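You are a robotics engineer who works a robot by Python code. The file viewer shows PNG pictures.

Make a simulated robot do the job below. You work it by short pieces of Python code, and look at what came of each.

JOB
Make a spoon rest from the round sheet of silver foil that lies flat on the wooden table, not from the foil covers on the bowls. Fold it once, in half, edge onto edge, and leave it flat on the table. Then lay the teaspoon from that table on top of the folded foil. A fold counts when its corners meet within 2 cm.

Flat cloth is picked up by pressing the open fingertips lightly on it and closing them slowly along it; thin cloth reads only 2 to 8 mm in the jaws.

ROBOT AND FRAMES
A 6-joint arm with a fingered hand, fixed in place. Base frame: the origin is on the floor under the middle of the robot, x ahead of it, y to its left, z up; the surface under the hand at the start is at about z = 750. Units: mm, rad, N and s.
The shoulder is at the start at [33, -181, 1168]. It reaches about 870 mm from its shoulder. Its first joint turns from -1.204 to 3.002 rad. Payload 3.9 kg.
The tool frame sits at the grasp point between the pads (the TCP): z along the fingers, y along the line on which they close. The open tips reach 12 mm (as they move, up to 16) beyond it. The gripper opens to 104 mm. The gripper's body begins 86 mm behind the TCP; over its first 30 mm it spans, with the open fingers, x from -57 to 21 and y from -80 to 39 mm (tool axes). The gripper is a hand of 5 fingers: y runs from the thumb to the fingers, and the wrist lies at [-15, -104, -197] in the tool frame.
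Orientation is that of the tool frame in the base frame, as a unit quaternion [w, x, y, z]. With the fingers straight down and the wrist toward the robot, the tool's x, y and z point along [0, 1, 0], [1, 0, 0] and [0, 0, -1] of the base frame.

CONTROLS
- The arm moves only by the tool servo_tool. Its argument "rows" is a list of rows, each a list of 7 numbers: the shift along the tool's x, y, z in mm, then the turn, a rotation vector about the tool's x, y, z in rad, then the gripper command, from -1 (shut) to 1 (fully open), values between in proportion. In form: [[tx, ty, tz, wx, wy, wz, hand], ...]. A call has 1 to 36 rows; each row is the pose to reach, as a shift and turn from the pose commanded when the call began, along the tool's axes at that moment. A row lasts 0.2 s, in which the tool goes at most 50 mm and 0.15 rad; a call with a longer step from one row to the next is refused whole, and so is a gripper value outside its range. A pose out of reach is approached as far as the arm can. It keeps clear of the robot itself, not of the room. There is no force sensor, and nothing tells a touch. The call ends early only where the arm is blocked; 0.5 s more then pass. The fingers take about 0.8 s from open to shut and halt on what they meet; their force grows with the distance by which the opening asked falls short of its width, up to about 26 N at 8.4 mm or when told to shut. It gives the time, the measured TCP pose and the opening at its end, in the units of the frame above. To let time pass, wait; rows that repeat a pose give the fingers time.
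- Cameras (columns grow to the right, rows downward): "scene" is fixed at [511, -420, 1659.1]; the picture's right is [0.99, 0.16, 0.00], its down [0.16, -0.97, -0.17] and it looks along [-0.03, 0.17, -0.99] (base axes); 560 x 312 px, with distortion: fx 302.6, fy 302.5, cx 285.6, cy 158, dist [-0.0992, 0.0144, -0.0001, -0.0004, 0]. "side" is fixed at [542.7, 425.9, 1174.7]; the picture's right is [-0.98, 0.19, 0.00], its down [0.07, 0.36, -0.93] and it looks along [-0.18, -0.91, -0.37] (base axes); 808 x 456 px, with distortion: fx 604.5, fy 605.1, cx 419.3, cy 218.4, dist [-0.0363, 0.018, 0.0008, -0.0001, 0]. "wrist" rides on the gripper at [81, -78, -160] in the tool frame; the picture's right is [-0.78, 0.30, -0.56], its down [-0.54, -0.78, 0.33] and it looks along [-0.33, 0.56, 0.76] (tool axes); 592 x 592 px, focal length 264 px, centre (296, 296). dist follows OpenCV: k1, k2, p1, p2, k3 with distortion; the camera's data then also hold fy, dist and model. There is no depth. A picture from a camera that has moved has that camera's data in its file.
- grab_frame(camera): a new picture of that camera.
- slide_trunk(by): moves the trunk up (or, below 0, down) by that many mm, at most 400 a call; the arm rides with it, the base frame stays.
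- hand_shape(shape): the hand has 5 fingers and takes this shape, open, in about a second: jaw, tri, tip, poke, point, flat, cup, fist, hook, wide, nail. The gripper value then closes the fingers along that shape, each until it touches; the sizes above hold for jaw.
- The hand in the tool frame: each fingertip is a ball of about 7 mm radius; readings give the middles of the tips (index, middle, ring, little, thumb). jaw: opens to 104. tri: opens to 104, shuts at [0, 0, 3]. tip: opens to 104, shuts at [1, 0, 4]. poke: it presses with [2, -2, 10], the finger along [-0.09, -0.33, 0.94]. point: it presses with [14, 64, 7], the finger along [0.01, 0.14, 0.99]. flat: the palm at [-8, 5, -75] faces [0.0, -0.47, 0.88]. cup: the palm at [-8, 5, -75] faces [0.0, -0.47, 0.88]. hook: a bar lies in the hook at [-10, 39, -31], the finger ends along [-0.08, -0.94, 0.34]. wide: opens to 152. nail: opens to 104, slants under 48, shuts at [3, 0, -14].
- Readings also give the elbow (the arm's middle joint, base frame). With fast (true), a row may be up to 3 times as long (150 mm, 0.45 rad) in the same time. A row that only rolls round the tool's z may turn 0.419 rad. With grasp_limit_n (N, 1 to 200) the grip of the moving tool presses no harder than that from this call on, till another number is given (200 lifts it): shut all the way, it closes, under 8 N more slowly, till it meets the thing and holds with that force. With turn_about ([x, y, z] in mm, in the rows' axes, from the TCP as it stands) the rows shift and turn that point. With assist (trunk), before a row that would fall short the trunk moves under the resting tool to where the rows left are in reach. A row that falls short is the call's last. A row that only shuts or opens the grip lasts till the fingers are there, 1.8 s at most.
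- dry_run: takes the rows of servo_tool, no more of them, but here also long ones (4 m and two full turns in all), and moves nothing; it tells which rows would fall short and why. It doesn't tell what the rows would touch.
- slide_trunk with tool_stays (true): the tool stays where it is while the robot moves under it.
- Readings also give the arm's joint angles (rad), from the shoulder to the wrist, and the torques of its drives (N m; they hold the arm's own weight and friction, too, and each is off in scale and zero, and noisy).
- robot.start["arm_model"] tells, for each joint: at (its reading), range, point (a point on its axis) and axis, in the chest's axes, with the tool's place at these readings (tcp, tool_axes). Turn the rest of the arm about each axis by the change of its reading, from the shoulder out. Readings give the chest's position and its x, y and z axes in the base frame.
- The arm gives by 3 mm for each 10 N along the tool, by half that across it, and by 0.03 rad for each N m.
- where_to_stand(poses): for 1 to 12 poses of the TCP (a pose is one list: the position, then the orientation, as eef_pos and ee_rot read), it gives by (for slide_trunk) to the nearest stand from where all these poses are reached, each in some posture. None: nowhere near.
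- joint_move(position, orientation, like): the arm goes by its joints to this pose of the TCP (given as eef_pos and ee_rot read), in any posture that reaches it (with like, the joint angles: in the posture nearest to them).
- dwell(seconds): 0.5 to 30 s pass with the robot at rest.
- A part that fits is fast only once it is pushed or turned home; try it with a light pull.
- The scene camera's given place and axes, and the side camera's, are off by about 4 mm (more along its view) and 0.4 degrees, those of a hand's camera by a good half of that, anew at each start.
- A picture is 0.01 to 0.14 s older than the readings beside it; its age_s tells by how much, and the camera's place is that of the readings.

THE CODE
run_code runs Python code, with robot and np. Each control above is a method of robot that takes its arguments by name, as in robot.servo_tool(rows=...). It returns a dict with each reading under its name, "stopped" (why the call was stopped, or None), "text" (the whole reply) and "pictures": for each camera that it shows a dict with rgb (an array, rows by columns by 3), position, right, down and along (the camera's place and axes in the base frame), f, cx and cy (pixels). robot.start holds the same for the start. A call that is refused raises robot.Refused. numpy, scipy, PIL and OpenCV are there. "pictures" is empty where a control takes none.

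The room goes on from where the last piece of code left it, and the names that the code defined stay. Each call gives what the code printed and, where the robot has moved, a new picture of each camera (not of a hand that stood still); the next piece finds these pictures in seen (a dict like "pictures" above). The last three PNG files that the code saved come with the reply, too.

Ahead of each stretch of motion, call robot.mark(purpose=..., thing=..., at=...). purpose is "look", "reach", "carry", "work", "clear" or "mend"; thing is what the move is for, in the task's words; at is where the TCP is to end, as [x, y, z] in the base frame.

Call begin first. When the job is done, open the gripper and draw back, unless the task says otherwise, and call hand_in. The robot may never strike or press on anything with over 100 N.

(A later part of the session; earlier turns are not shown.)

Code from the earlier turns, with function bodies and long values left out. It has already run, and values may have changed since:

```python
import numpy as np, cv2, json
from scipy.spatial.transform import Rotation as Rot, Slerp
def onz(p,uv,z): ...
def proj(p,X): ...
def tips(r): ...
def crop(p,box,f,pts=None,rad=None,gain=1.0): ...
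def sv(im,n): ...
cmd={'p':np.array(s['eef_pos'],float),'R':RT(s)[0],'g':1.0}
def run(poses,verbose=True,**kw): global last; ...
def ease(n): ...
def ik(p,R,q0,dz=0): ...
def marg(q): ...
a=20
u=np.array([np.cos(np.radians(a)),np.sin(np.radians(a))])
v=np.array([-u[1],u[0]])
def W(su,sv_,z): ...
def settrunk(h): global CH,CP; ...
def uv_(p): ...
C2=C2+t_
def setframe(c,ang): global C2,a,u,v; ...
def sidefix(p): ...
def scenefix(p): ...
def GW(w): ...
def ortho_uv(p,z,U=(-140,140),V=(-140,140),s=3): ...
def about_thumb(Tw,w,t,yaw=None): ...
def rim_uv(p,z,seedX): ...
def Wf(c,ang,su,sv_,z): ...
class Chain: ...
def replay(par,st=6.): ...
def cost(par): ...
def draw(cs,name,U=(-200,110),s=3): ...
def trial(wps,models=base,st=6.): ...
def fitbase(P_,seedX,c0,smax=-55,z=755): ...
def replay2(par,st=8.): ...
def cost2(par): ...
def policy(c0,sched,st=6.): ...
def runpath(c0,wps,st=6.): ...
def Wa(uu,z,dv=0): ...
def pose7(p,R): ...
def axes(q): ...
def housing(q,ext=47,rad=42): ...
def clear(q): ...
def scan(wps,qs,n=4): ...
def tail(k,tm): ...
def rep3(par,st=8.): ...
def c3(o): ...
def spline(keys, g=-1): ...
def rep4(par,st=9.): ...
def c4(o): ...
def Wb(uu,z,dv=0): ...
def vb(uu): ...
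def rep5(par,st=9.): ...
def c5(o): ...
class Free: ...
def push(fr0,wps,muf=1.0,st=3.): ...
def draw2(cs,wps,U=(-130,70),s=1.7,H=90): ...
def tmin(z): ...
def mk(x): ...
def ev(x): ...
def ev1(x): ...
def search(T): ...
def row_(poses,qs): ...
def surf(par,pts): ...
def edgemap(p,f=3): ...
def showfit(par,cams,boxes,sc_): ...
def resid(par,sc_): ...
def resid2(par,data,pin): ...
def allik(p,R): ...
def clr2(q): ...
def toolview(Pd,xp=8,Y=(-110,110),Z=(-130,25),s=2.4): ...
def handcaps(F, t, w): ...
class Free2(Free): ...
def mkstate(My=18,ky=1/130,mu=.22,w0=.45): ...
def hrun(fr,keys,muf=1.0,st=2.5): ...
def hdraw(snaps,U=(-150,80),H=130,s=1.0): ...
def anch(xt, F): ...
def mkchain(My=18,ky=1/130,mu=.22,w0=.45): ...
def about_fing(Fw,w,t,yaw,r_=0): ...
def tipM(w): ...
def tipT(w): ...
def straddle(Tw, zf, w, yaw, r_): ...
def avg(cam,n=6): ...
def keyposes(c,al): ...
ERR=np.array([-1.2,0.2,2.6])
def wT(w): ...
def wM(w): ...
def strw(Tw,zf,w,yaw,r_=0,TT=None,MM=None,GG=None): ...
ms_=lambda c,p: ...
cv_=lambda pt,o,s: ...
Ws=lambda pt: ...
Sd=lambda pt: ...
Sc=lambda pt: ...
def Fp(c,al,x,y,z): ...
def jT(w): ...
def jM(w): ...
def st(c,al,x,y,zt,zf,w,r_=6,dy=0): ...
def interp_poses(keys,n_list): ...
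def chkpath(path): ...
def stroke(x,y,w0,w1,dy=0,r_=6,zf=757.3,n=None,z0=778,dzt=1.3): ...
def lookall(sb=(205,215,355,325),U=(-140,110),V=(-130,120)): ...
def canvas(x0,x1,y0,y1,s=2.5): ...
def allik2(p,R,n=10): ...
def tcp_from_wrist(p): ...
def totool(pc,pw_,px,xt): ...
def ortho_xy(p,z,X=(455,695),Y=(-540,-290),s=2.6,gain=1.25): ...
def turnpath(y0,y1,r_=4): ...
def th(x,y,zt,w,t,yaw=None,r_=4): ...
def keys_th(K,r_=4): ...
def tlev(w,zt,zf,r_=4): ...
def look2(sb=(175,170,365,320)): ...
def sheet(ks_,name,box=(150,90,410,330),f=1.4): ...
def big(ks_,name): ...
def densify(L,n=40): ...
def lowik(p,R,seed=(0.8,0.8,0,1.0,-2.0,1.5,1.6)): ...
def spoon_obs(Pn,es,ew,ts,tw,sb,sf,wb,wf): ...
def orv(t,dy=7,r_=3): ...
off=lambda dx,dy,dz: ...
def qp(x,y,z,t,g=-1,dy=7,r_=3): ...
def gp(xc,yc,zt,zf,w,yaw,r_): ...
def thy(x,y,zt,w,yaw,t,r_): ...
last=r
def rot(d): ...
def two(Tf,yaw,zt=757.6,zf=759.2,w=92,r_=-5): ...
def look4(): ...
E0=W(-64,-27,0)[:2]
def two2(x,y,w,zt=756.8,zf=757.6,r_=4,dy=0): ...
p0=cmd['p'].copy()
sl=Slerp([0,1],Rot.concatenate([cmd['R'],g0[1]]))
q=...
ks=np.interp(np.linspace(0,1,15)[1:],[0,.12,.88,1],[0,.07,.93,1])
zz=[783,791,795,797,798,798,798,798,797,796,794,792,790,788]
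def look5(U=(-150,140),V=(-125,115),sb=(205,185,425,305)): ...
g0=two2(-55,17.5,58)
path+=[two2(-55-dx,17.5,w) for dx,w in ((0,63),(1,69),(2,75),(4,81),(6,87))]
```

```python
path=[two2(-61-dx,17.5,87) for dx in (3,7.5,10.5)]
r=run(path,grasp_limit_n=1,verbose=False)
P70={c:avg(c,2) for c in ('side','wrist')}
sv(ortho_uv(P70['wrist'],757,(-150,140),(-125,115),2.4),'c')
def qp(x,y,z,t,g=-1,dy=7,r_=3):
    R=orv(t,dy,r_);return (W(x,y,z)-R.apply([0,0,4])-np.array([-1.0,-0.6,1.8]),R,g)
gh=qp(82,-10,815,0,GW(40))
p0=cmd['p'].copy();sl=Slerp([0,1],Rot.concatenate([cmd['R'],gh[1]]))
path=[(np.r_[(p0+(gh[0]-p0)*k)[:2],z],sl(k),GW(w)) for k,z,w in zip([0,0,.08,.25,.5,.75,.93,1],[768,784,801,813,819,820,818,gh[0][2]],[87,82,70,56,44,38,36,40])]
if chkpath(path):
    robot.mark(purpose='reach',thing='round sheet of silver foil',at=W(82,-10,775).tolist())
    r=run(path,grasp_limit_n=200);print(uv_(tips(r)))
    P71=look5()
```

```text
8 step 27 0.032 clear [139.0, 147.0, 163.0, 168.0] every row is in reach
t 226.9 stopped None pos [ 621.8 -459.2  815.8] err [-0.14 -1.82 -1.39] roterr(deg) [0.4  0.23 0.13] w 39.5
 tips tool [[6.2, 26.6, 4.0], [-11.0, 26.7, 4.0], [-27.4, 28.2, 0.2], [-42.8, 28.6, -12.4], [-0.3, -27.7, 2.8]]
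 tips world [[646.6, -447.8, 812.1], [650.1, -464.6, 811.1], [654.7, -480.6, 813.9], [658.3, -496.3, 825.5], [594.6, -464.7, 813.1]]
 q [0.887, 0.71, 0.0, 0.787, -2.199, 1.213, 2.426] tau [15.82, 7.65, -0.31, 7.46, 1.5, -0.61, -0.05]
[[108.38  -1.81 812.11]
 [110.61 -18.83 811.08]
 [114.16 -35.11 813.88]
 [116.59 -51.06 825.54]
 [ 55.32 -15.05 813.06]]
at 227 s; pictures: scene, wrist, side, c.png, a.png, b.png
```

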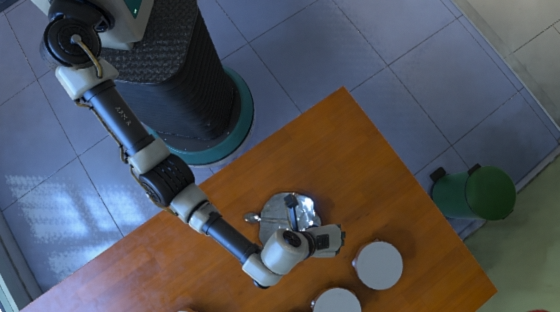

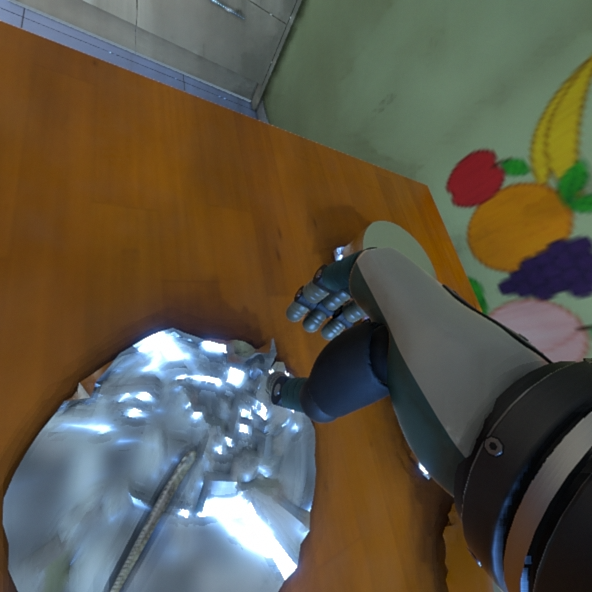

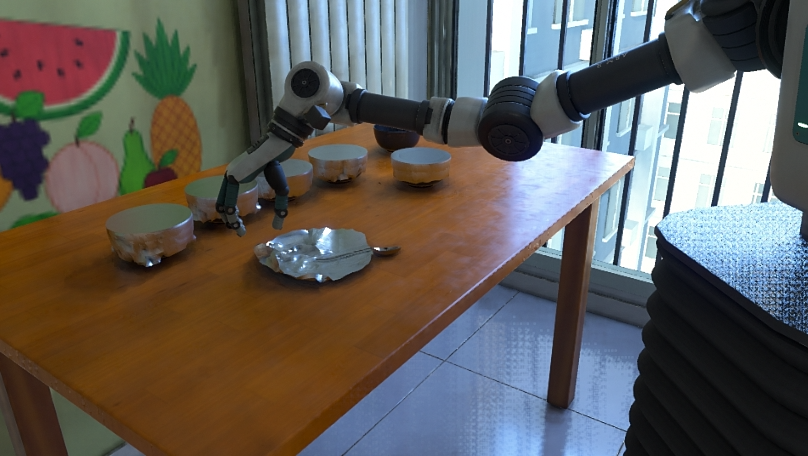

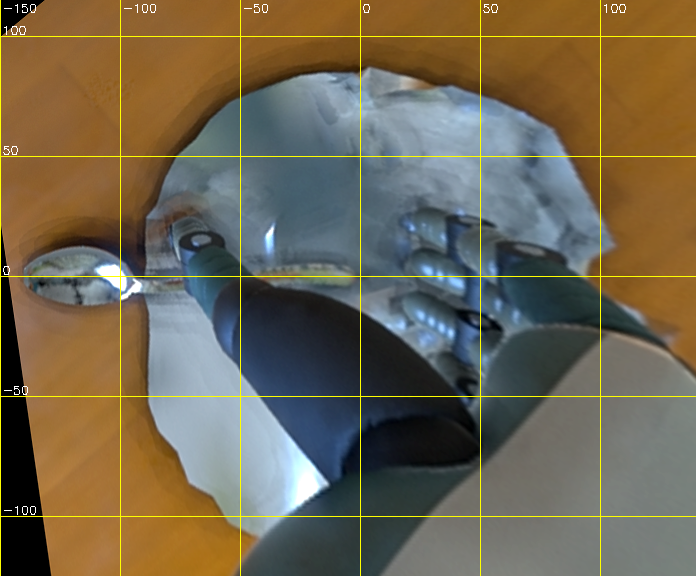

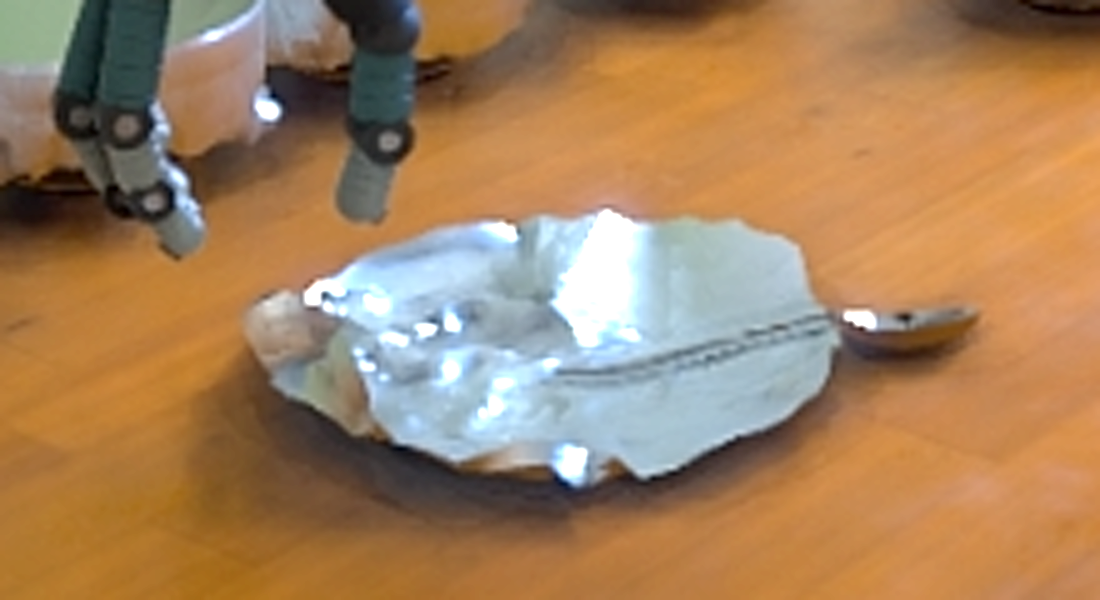

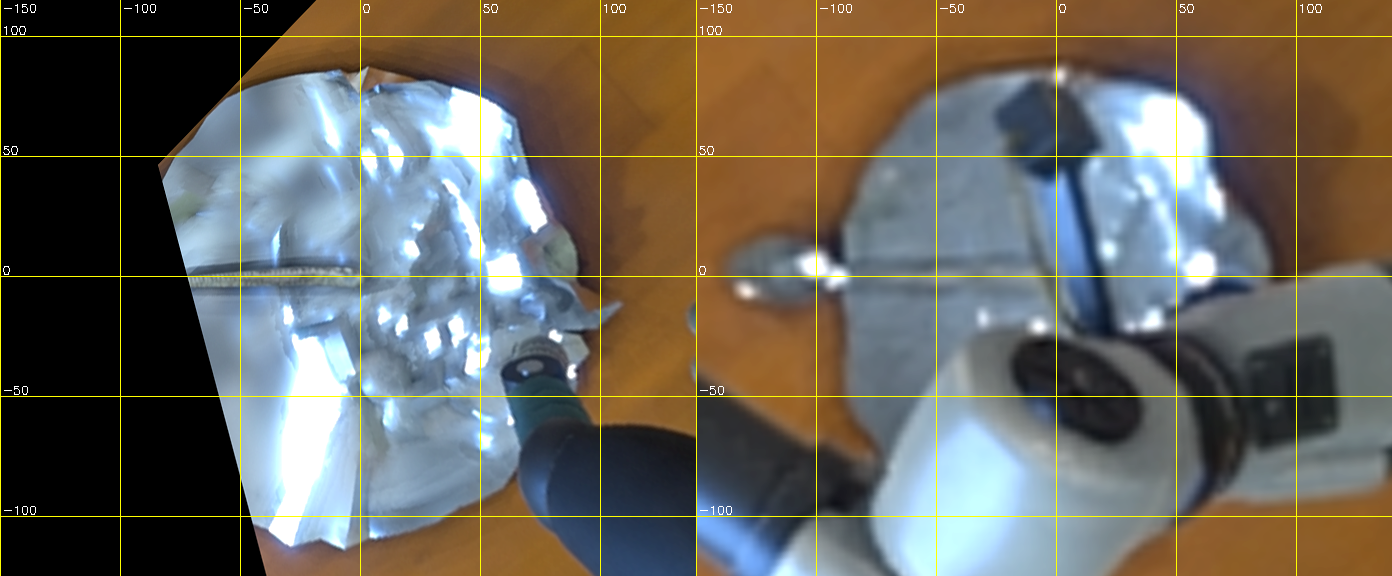

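```python
pw=avg('wrist',6);ps=sidefix(avg('side',8))
sv(crop(pw,(140,310,330,450),6,None,7,1.0),'a')
sv(crop(ps,(245,220,325,290),14,None,7,1.5),'b')
sv(crop(P70['wrist'],(200,200,400,350),5,None,7,1.3),'c')
print(uv_(pw['position']))
```

```text
[[ -1.81  51.57 980.3 ]]
at 227 s; pictures: a.png, b.png, c.png
```

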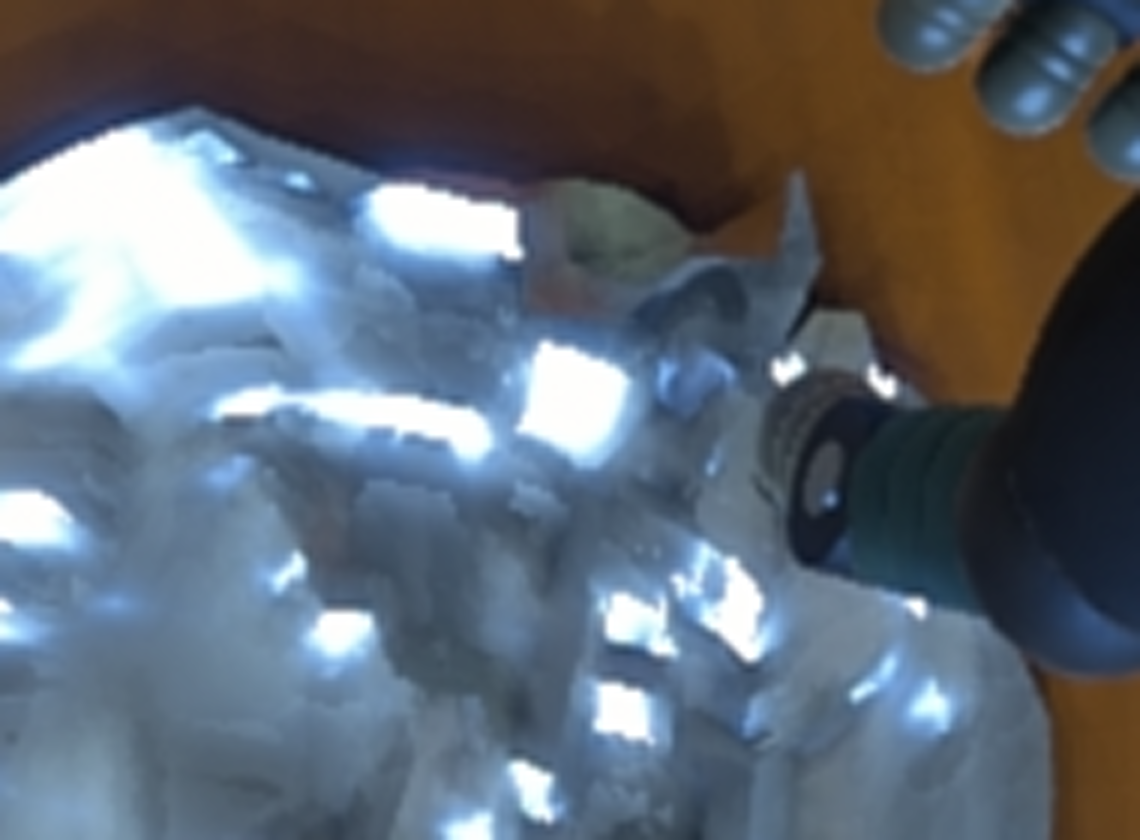

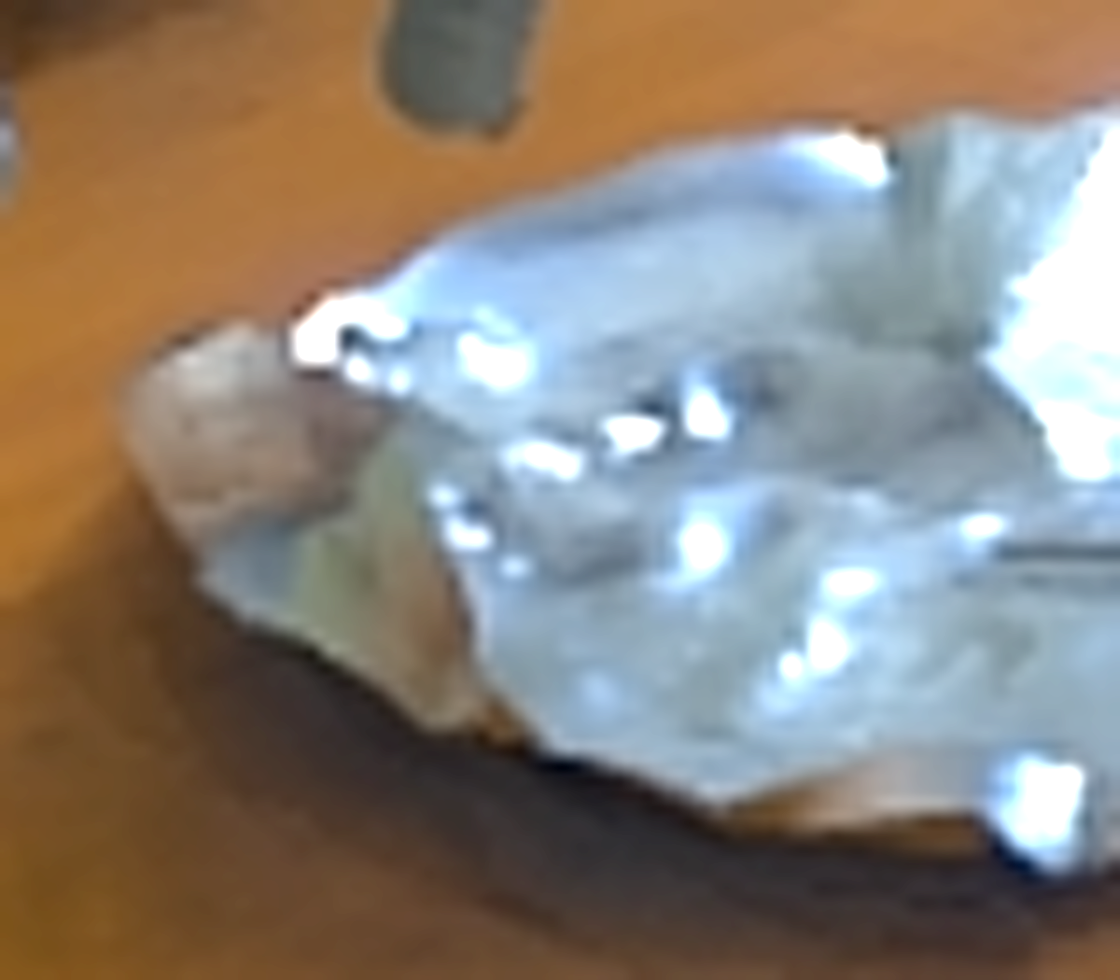

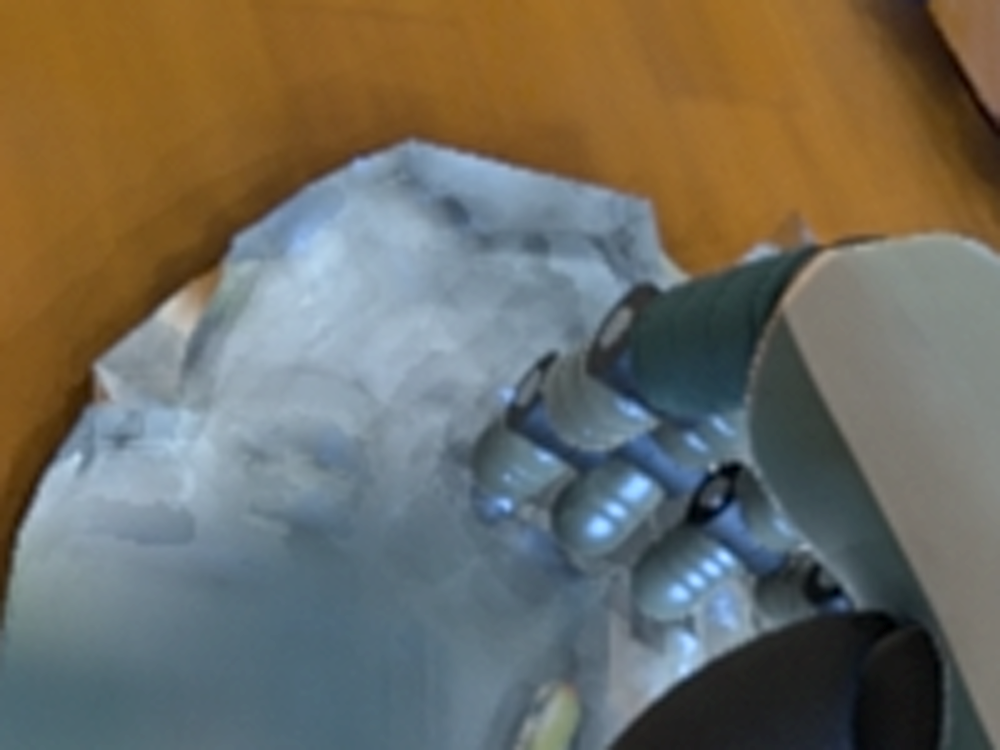

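```python
def stroke2(x,y,w0,w1,dy,dx=4,z0=786,zt=757.0,zf=757.8,r_=6,n=None,pre=(.3,.7,.95,1,1,1)):
    g0=two2(x,y,w0,zt,zf,r_,dy)
    p0=cmd['p'].copy();sl=Slerp([0,1],Rot.concatenate([cmd['R'],g0[1]]))
    zs=[(2*p0[2]+z0)/3+3,(p0[2]+2*z0)/3+3,z0,773,764,g0[0][2]]
    path=[(np.r_[(p0+(g0[0]-p0)*k)[:2],z],sl(k),GW(w_)) for k,z,w_ in zip(pre,zs,[w0-4,w0-4,w0-4,w0,w0,w0])]
    n=n or int((w1-w0)/6.5)
    path+=[two2(x+dx*(i+1)/n,y,w_,zt-.6*(i+1)/n,zf,r_,dy) for i,w_ in enumerate(np.linspace(w0,w1,n+1)[1:])]
    return path
path=stroke2(14,-2,22,96,21)
print(np.round(uv_(path[5][0]+ERR+path[5][1].apply([[6,18,4],[-11,18,4],[-27,19,0],[0,-18,3]]))).tolist(),np.round(uv_(path[-1][0]+ERR+path[-1][1].apply([[6,55,4],[-11,55,4],[-27,56,0]]))).tolist())
if chkpath(path):
    robot.mark(purpose='mend',thing='round sheet of silver foil',at=path[-1][0].tolist())
    r=run(path[:3],grasp_limit_n=200,verbose=False)
    r=run(path[3:],grasp_limit_n=1);print(uv_(tips(r)))
    P72=look5()
```

```text
[[46.0, 17.0, 760.0], [52.0, 1.0, 758.0], [59.0, -14.0, 760.0], [15.0, -2.0, 757.0]] [[119.0, 43.0, 760.0], [125.0, 27.0, 758.0], [132.0, 12.0, 760.0]]
17 step 23 0.107 clear [160.0, 126.0, 113.0, 117.0, 118.0, 119.0, 119.0] every row is in reach
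t 231.3 stopped None pos [ 606.8 -431.4  759.9] err [-1.29  0.09  1.49] roterr(deg) [ 0.07 -0.14  0.18] w 95.1
 tips tool [[6.6, 51.0, 3.7], [-10.5, 53.7, 3.2], [-27.5, 45.8, 0.9], [-42.7, 47.5, -14.1], [0.4, -60.6, 1.4]]
 tips world [[650.1, -403.4, 758.8], [659.8, -417.6, 757.7], [659.9, -436.5, 757.9], [668.1, -451.1, 771.3], [551.8, -456.7, 756.3]]
 q [0.866, 0.661, 0.0, 0.6, -2.023, 1.208, 2.049] tau [14.25, 7.01, -0.39, 5.14, 1.13, -0.02, -0.11]
[[114.88  42.23 758.85]
 [123.61  27.32 757.66]
 [122.43   8.47 757.87]
 [129.57  -6.66 771.25]
 [ 13.16  -4.06 756.25]]
at 231 s; pictures: scene, wrist, side, a.png, b.png
```

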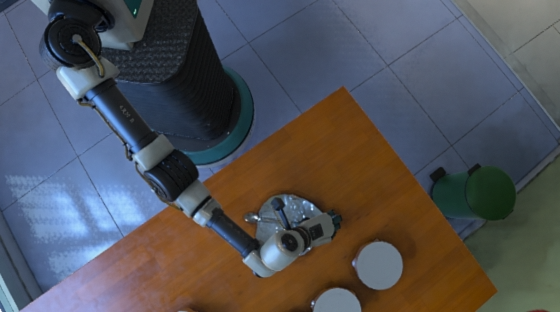

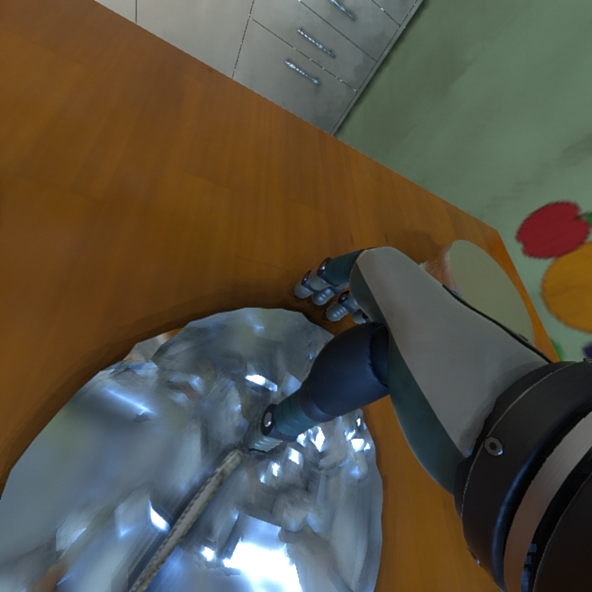

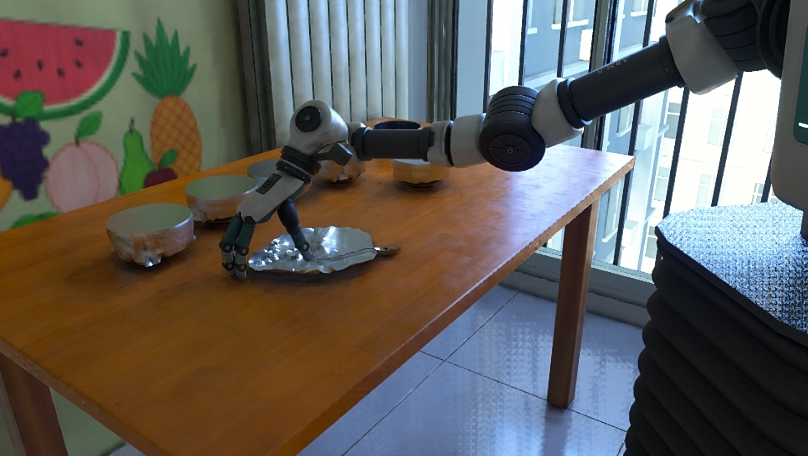

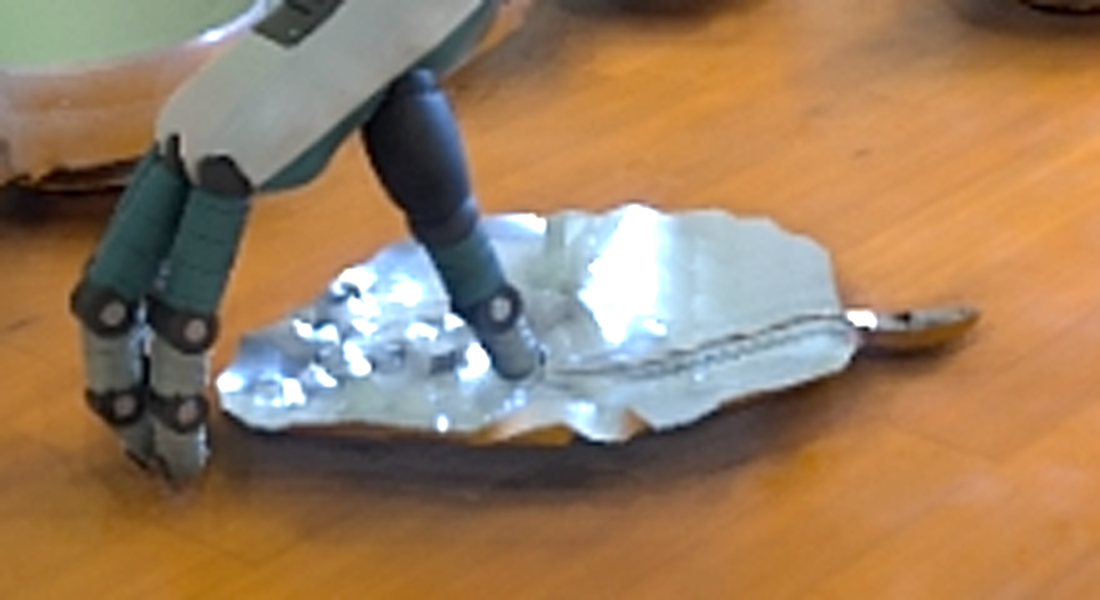

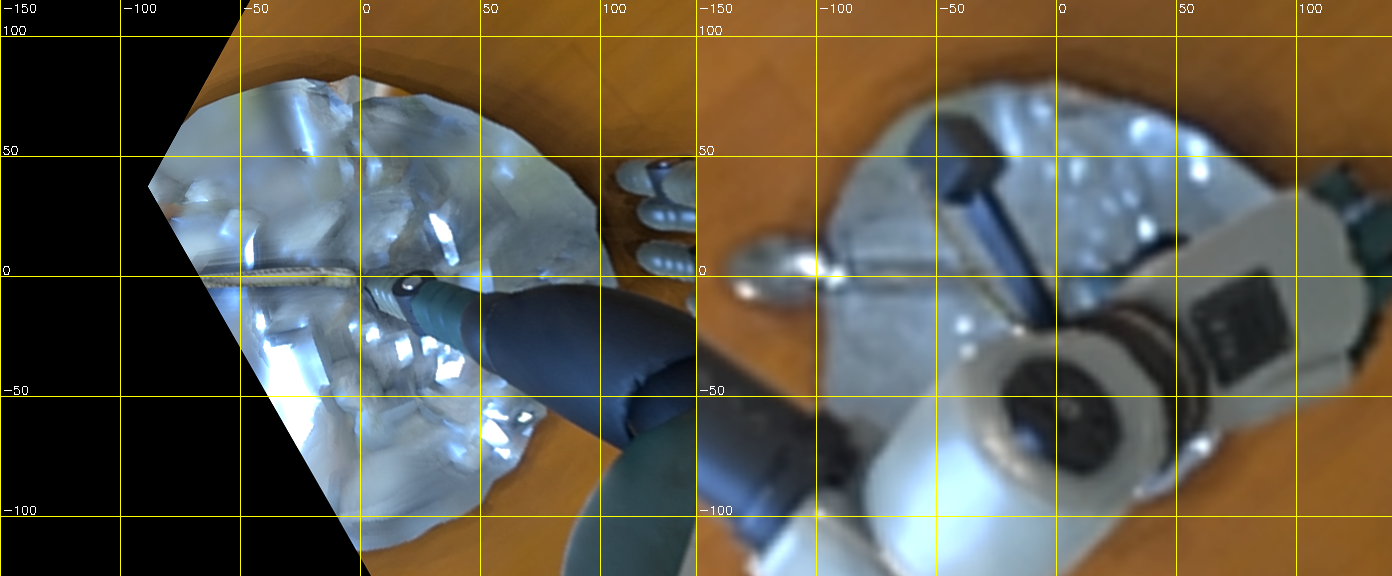

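```python
def fp(x,y,z,t,w,dy=3,r_=4):
    # pose from the middle of index and middle fingertips
    R=orv(t,dy,r_);m=wM(w)+[8.5,0,0];return (W(x,y,z)-R.apply(m)-np.array([-1.0,-0.6,1.8]),R,GW(w))
for h in (-24,-50):
  settrunk(h);print(h)
  for x,z,t,w in [(118,760,0,40),(118,760,8,40),(118,760,14,40),(118,760,20,40),(100,762,20,30),(60,815,10,30),(5,835,-10,30),(-50,810,-20,24),(-65,778,-12,20)]:
    p,R,g=fp(x,-8,z,t,w);q,e=lowik(p,R,(0.8,0.7,0,0.8,-2.0,1.2,2.3));print('  ',x,z,t,q,round(e,1),round(marg(q),2),np.round(clr2(q)))
settrunk(-24)
pw=avg('wrist',4);ps=sidefix(avg('side',8))
sv(crop(ps,(238,218,338,288),11,None,7,1.5),'a');sv(crop(pw,(130,270,400,480),4,None,7,1.1),'b')
```

```text
-24
   118 760 0 [ 0.89  0.65  0.    0.62 -2.21  1.05  2.38] 0.0 0.58 [138. 146.]
   118 760 8 [ 1.08  0.61  0.    0.4  -2.4   1.13  2.37] 0.0 0.37 [160. 178.]
   118 760 14 [ 1.3   0.59  0.    0.08 -2.57  1.07  2.32] 4.2 0.04 [174. 218.]
   118 760 20 [ 1.32  0.57  0.    0.09 -2.67  1.13  2.39] 16.2 0.06 [188. 225.]
   100 762 20 [ 1.32  0.58  0.    0.09 -2.66  1.16  2.38] 8.6 0.06 [187. 225.]
   60 815 10 [ 0.85  0.75  0.    0.9  -2.29  1.39  2.61] 0.0 0.39 [225. 166.]
   5 835 -10 [ 0.23  1.11  0.    1.35 -1.67  0.83  2.69] 0.0 0.31 [196. 182.]
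   -50 810 -20 [-0.46  1.37  0.    1.62 -0.37  0.11  1.7 ] 5.5 0.69 [109. 217.]
   -65 778 -12 [-0.32  1.31  0.    1.48 -1.12  0.35  2.39] 0.0 0.61 [120. 208.]
-50
   118 760 0 [ 0.89  0.69  0.    0.76 -2.2   1.13  2.47] 0.0 0.53 [141. 127.]
   118 760 8 [ 1.05  0.65  0.    0.6  -2.38  1.24  2.47] 0.0 0.48 [162. 151.]
   118 760 14 [ 1.21  0.62  0.    0.38 -2.53  1.26  2.43] 0.0 0.33 [175. 178.]
   118 760 20 [ 1.4   0.59  0.    0.1  -2.7   1.21  2.4 ] 6.9 0.06 [186. 215.]
   100 762 20 [ 1.35  0.6   0.    0.19 -2.67  1.28  2.41] 0.0 0.16 [186. 204.]
   60 815 10 [ 0.88  0.79  0.    0.98 -2.27  1.46  2.66] 0.0 0.35 [226. 144.]
   5 835 -10 [ 0.2   1.22  0.    1.42 -1.59  0.8   2.75] 0.0 0.25 [199. 184.]
   -50 810 -20 [-0.38  1.42  0.    1.56 -0.56  0.21  1.94] 26.8 0.77 [105. 207.]
   -65 778 -12 [-0.4   1.46  0.    1.52 -0.85  0.28  2.27] 15.7 0.73 [112. 219.]
at 231 s; pictures: a.png, b.png
```

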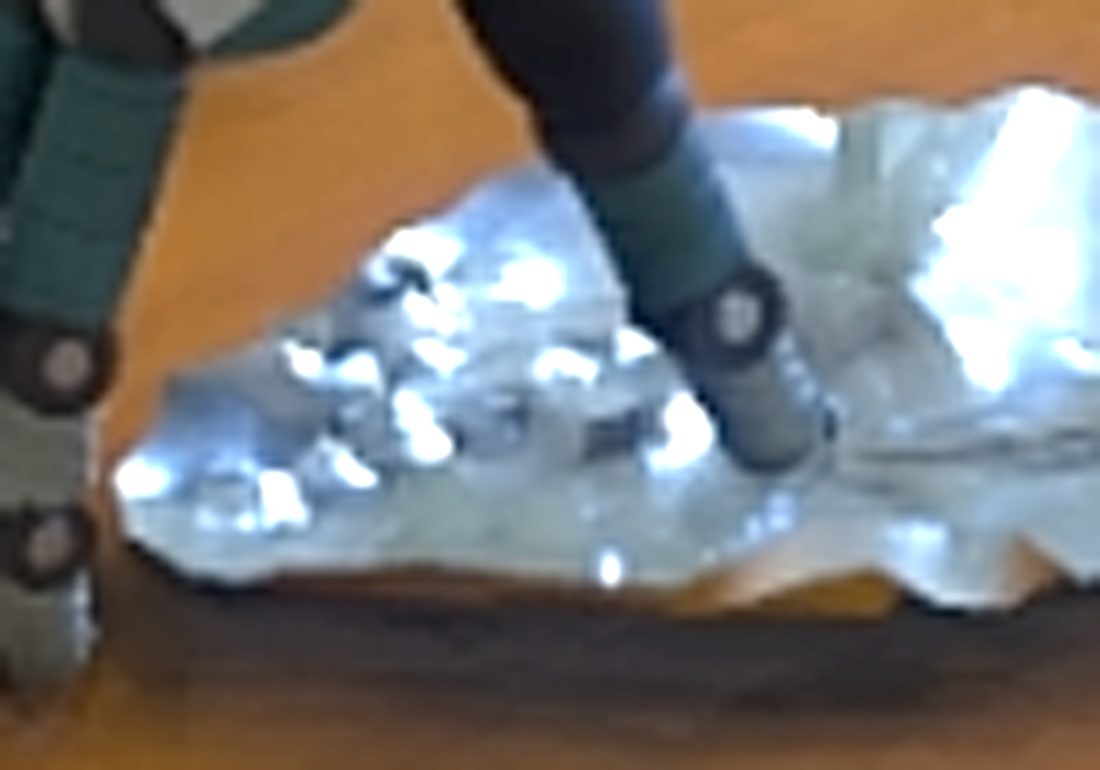

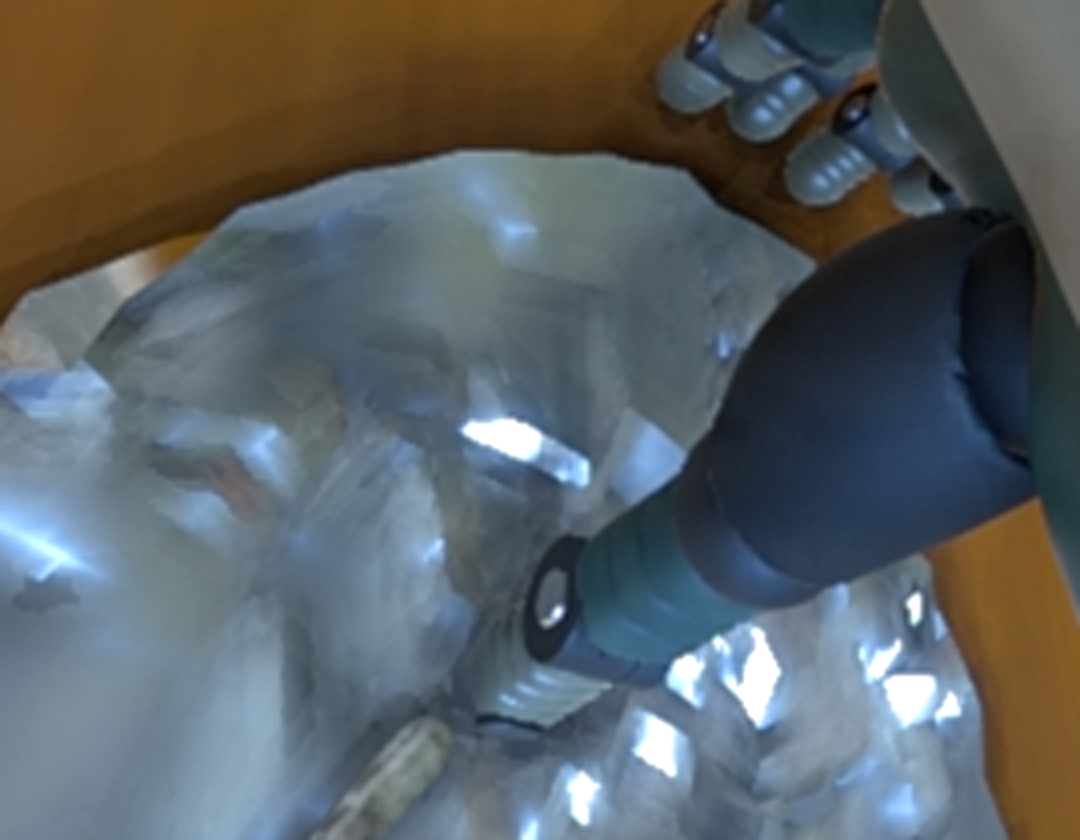

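```python
def rimz(pw,wpts,ps,spoly,zs=np.arange(745,800,.5)):
    csf=np.array(spoly,np.float32).reshape(-1,1,2)
    for px in wpts:
        X=np.array([onz(pw,[px],z)[0] for z in zs]);q=proj(ps,X)
        d=np.array([cv2.pointPolygonTest(csf,(float(x),float(y)),True) for x,y in q]);k=np.where(np.sign(d[1:])!=np.sign(d[:-1]))[0]
        print([np.round(uv_(X[i])[0]).tolist()+['in' if d[i+1]>0 else 'out'] for i in k],round(d.max(),1))
spoly=np.array([(1100,90),(700,115),(530,160),(385,240),(280,330),(165,385),(155,440),(113,478),(122,528),(180,570),(240,582),(300,566),(420,566),(560,582),(690,585),(800,535),(870,575),(960,607),(1100,580)])/11-.5+[238,218]
rimz(pw,np.array([(240,210),(350,172),(460,150),(600,152),(690,172),(720,205),(815,265),(930,555),(965,660),(985,760)])/4-.5+[130,270],ps,spoly)
for h in (-24,0,20):
  settrunk(h);print(h)
  for dy in (3,14):
    o=[]
    for x,z,t,w in [(112,760,4,40),(60,815,8,30),(5,832,-8,30),(-25,826,-15,24),(-50,808,-18,24),(-65,778,-12,20)]:
        p,R,g=fp(x,-8,z,t,w,dy);q,e=lowik(p,R,(0.6,0.8,0,1.0,-1.8,1.0,2.3));o.append(f'e{e:.0f} m{marg(q):.2f} q6={q[5]:.2f}')
    print('  ',dy,' | '.join(o))
settrunk(-24)
```

```text
[[20.0, 73.0, 776.0, 'in']] 15.2
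[[38.0, 68.0, 771.0, 'in']] 17.5
[[56.0, 60.0, 770.0, 'in']] 19.3
[[79.0, 44.0, 766.0, 'in']] 13.5
[[96.0, 29.0, 760.0, 'in']] 10.1
[[98.0, 19.0, 758.0, 'in']] 9.0
[[105.0, -4.0, 758.0, 'in'], [86.0, 3.0, 782.0, 'out']] 2.6
[[73.0, -51.0, 766.0, 'out']] 3.5
[[63.0, -65.0, 767.0, 'out']] 2.5
[[52.0, -76.0, 768.0, 'out']] 4.2
-24
   3 e0 m0.55 q6=1.12 | e0 m0.39 q6=1.36 | e0 m0.29 q6=0.89 | e0 m0.45 q6=0.48 | e3 m0.69 q6=0.13 | e0 m0.61 q6=0.35
   14 e0 m0.19 q6=1.11 | e0 m0.60 q6=1.41 | e0 m0.61 q6=1.02 | e0 m0.77 q6=0.67 | e0 m0.85 q6=0.41 | e0 m0.89 q6=0.57
0
   3 e0 m0.34 q6=1.01 | e0 m0.44 q6=1.30 | e0 m0.36 q6=0.89 | e0 m0.48 q6=0.57 | e0 m0.73 q6=0.36 | e0 m0.57 q6=0.49
   14 e8 m0.00 q6=0.98 | e0 m0.62 q6=1.34 | e0 m0.67 q6=1.01 | e0 m0.80 q6=0.73 | e0 m1.01 q6=0.56 | e0 m0.89 q6=0.66
20
   3 e2 m0.00 q6=0.85 | e0 m0.49 q6=1.24 | e0 m0.42 q6=0.89 | e0 m0.53 q6=0.61 | e0 m0.74 q6=0.44 | e0 m0.62 q6=0.54
   14 e17 m0.00 q6=0.92 | e0 m0.50 q6=1.28 | e0 m0.73 q6=1.00 | e0 m0.85 q6=0.76 | e0 m1.03 q6=0.62 | e0 m0.93 q6=0.71
at 231 s; pictures: none, as the robot has not moved
```

```python
import inspect
P73=look5()
sv(np.hstack([cv2.resize(P73['scene']['rgb'],None,fx=1.9,fy=1.9,interpolation=cv2.INTER_CUBIC)[:592],P73['wrist']['rgb']]),'c')
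print(C2,a,u,v)
```

```text
[ 538.41 -453.52] 4 [1.   0.07] [-0.07  1.  ]
at 231 s; pictures: a.png, b.png, c.png
```

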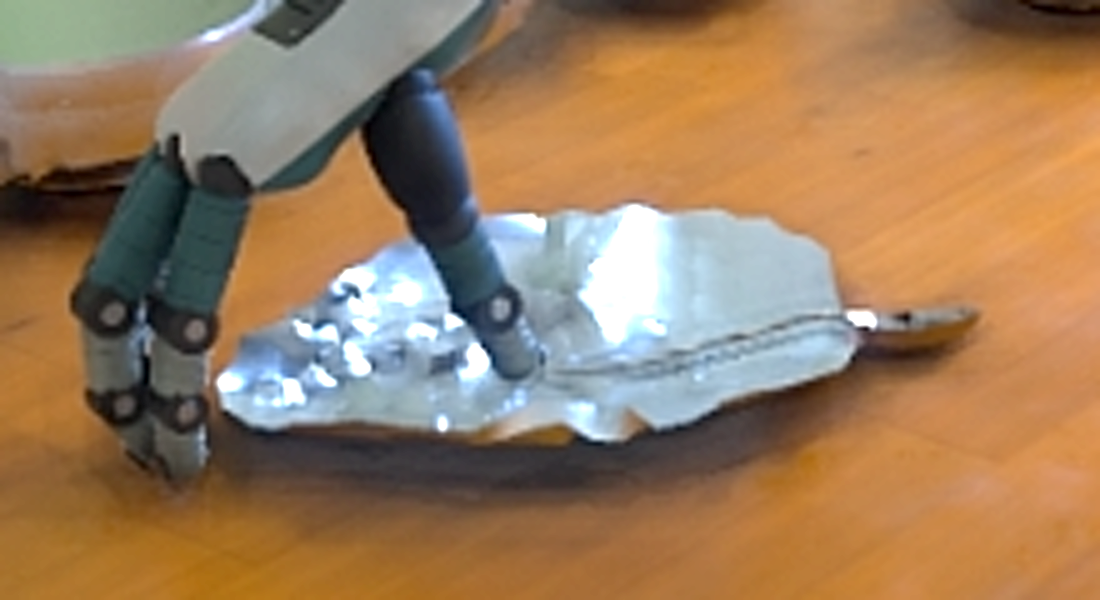

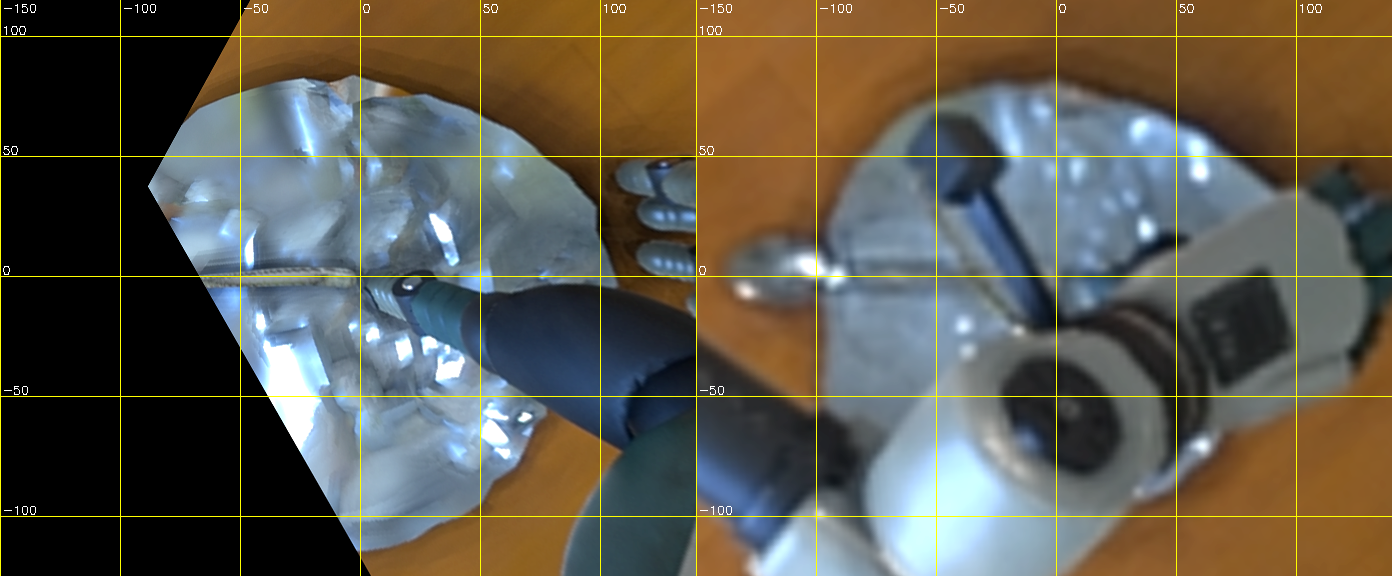

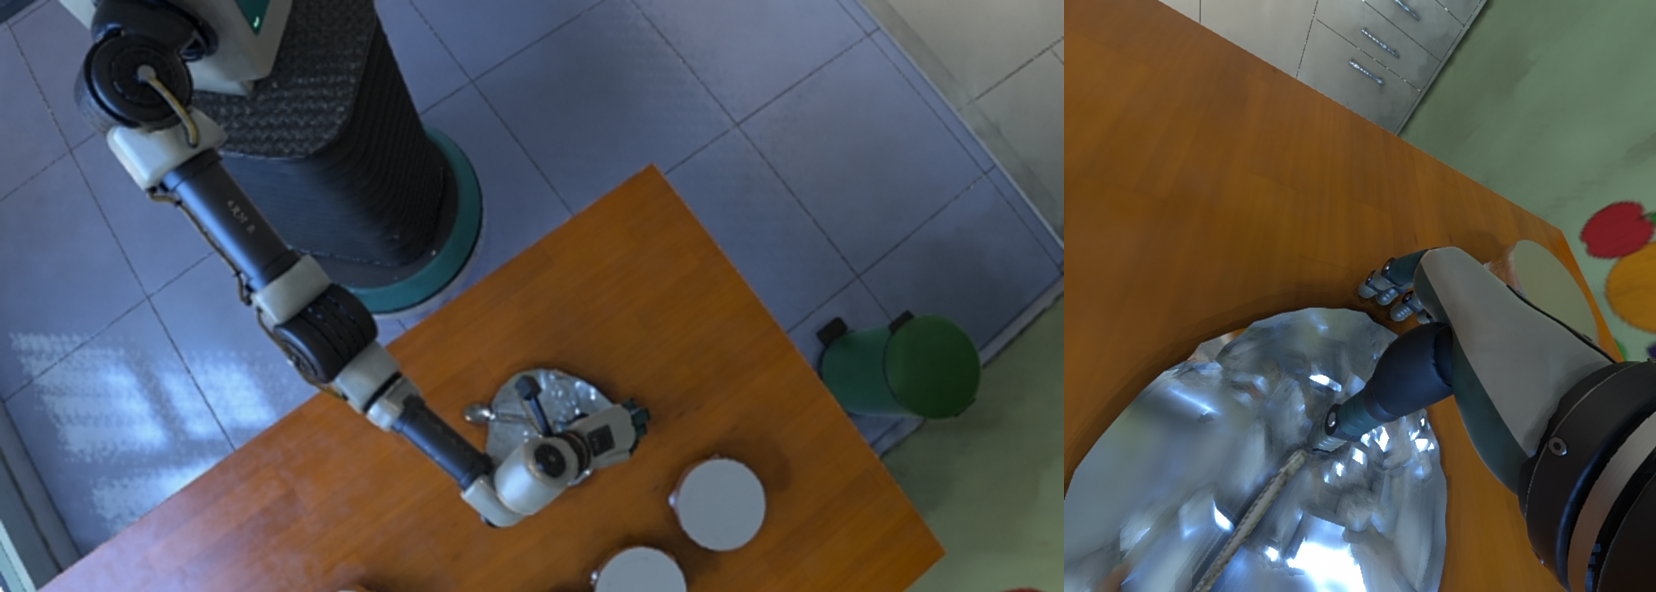

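```python
pw=P73['wrist']
print(uv_(pw['position']))
sv(crop(pw,(0,280,420,592),3,None,7,1.3),'a')
sv(crop(pw,(250,280,420,592),4,None,7,1.3),'b')
sv(crop(P73['side'],(235,210,345,285),10,None,7,1.3),'c')
```

```text
[[-32.86  46.32 925.4 ]]
at 231 s; pictures: a.png, b.png, c.png
```

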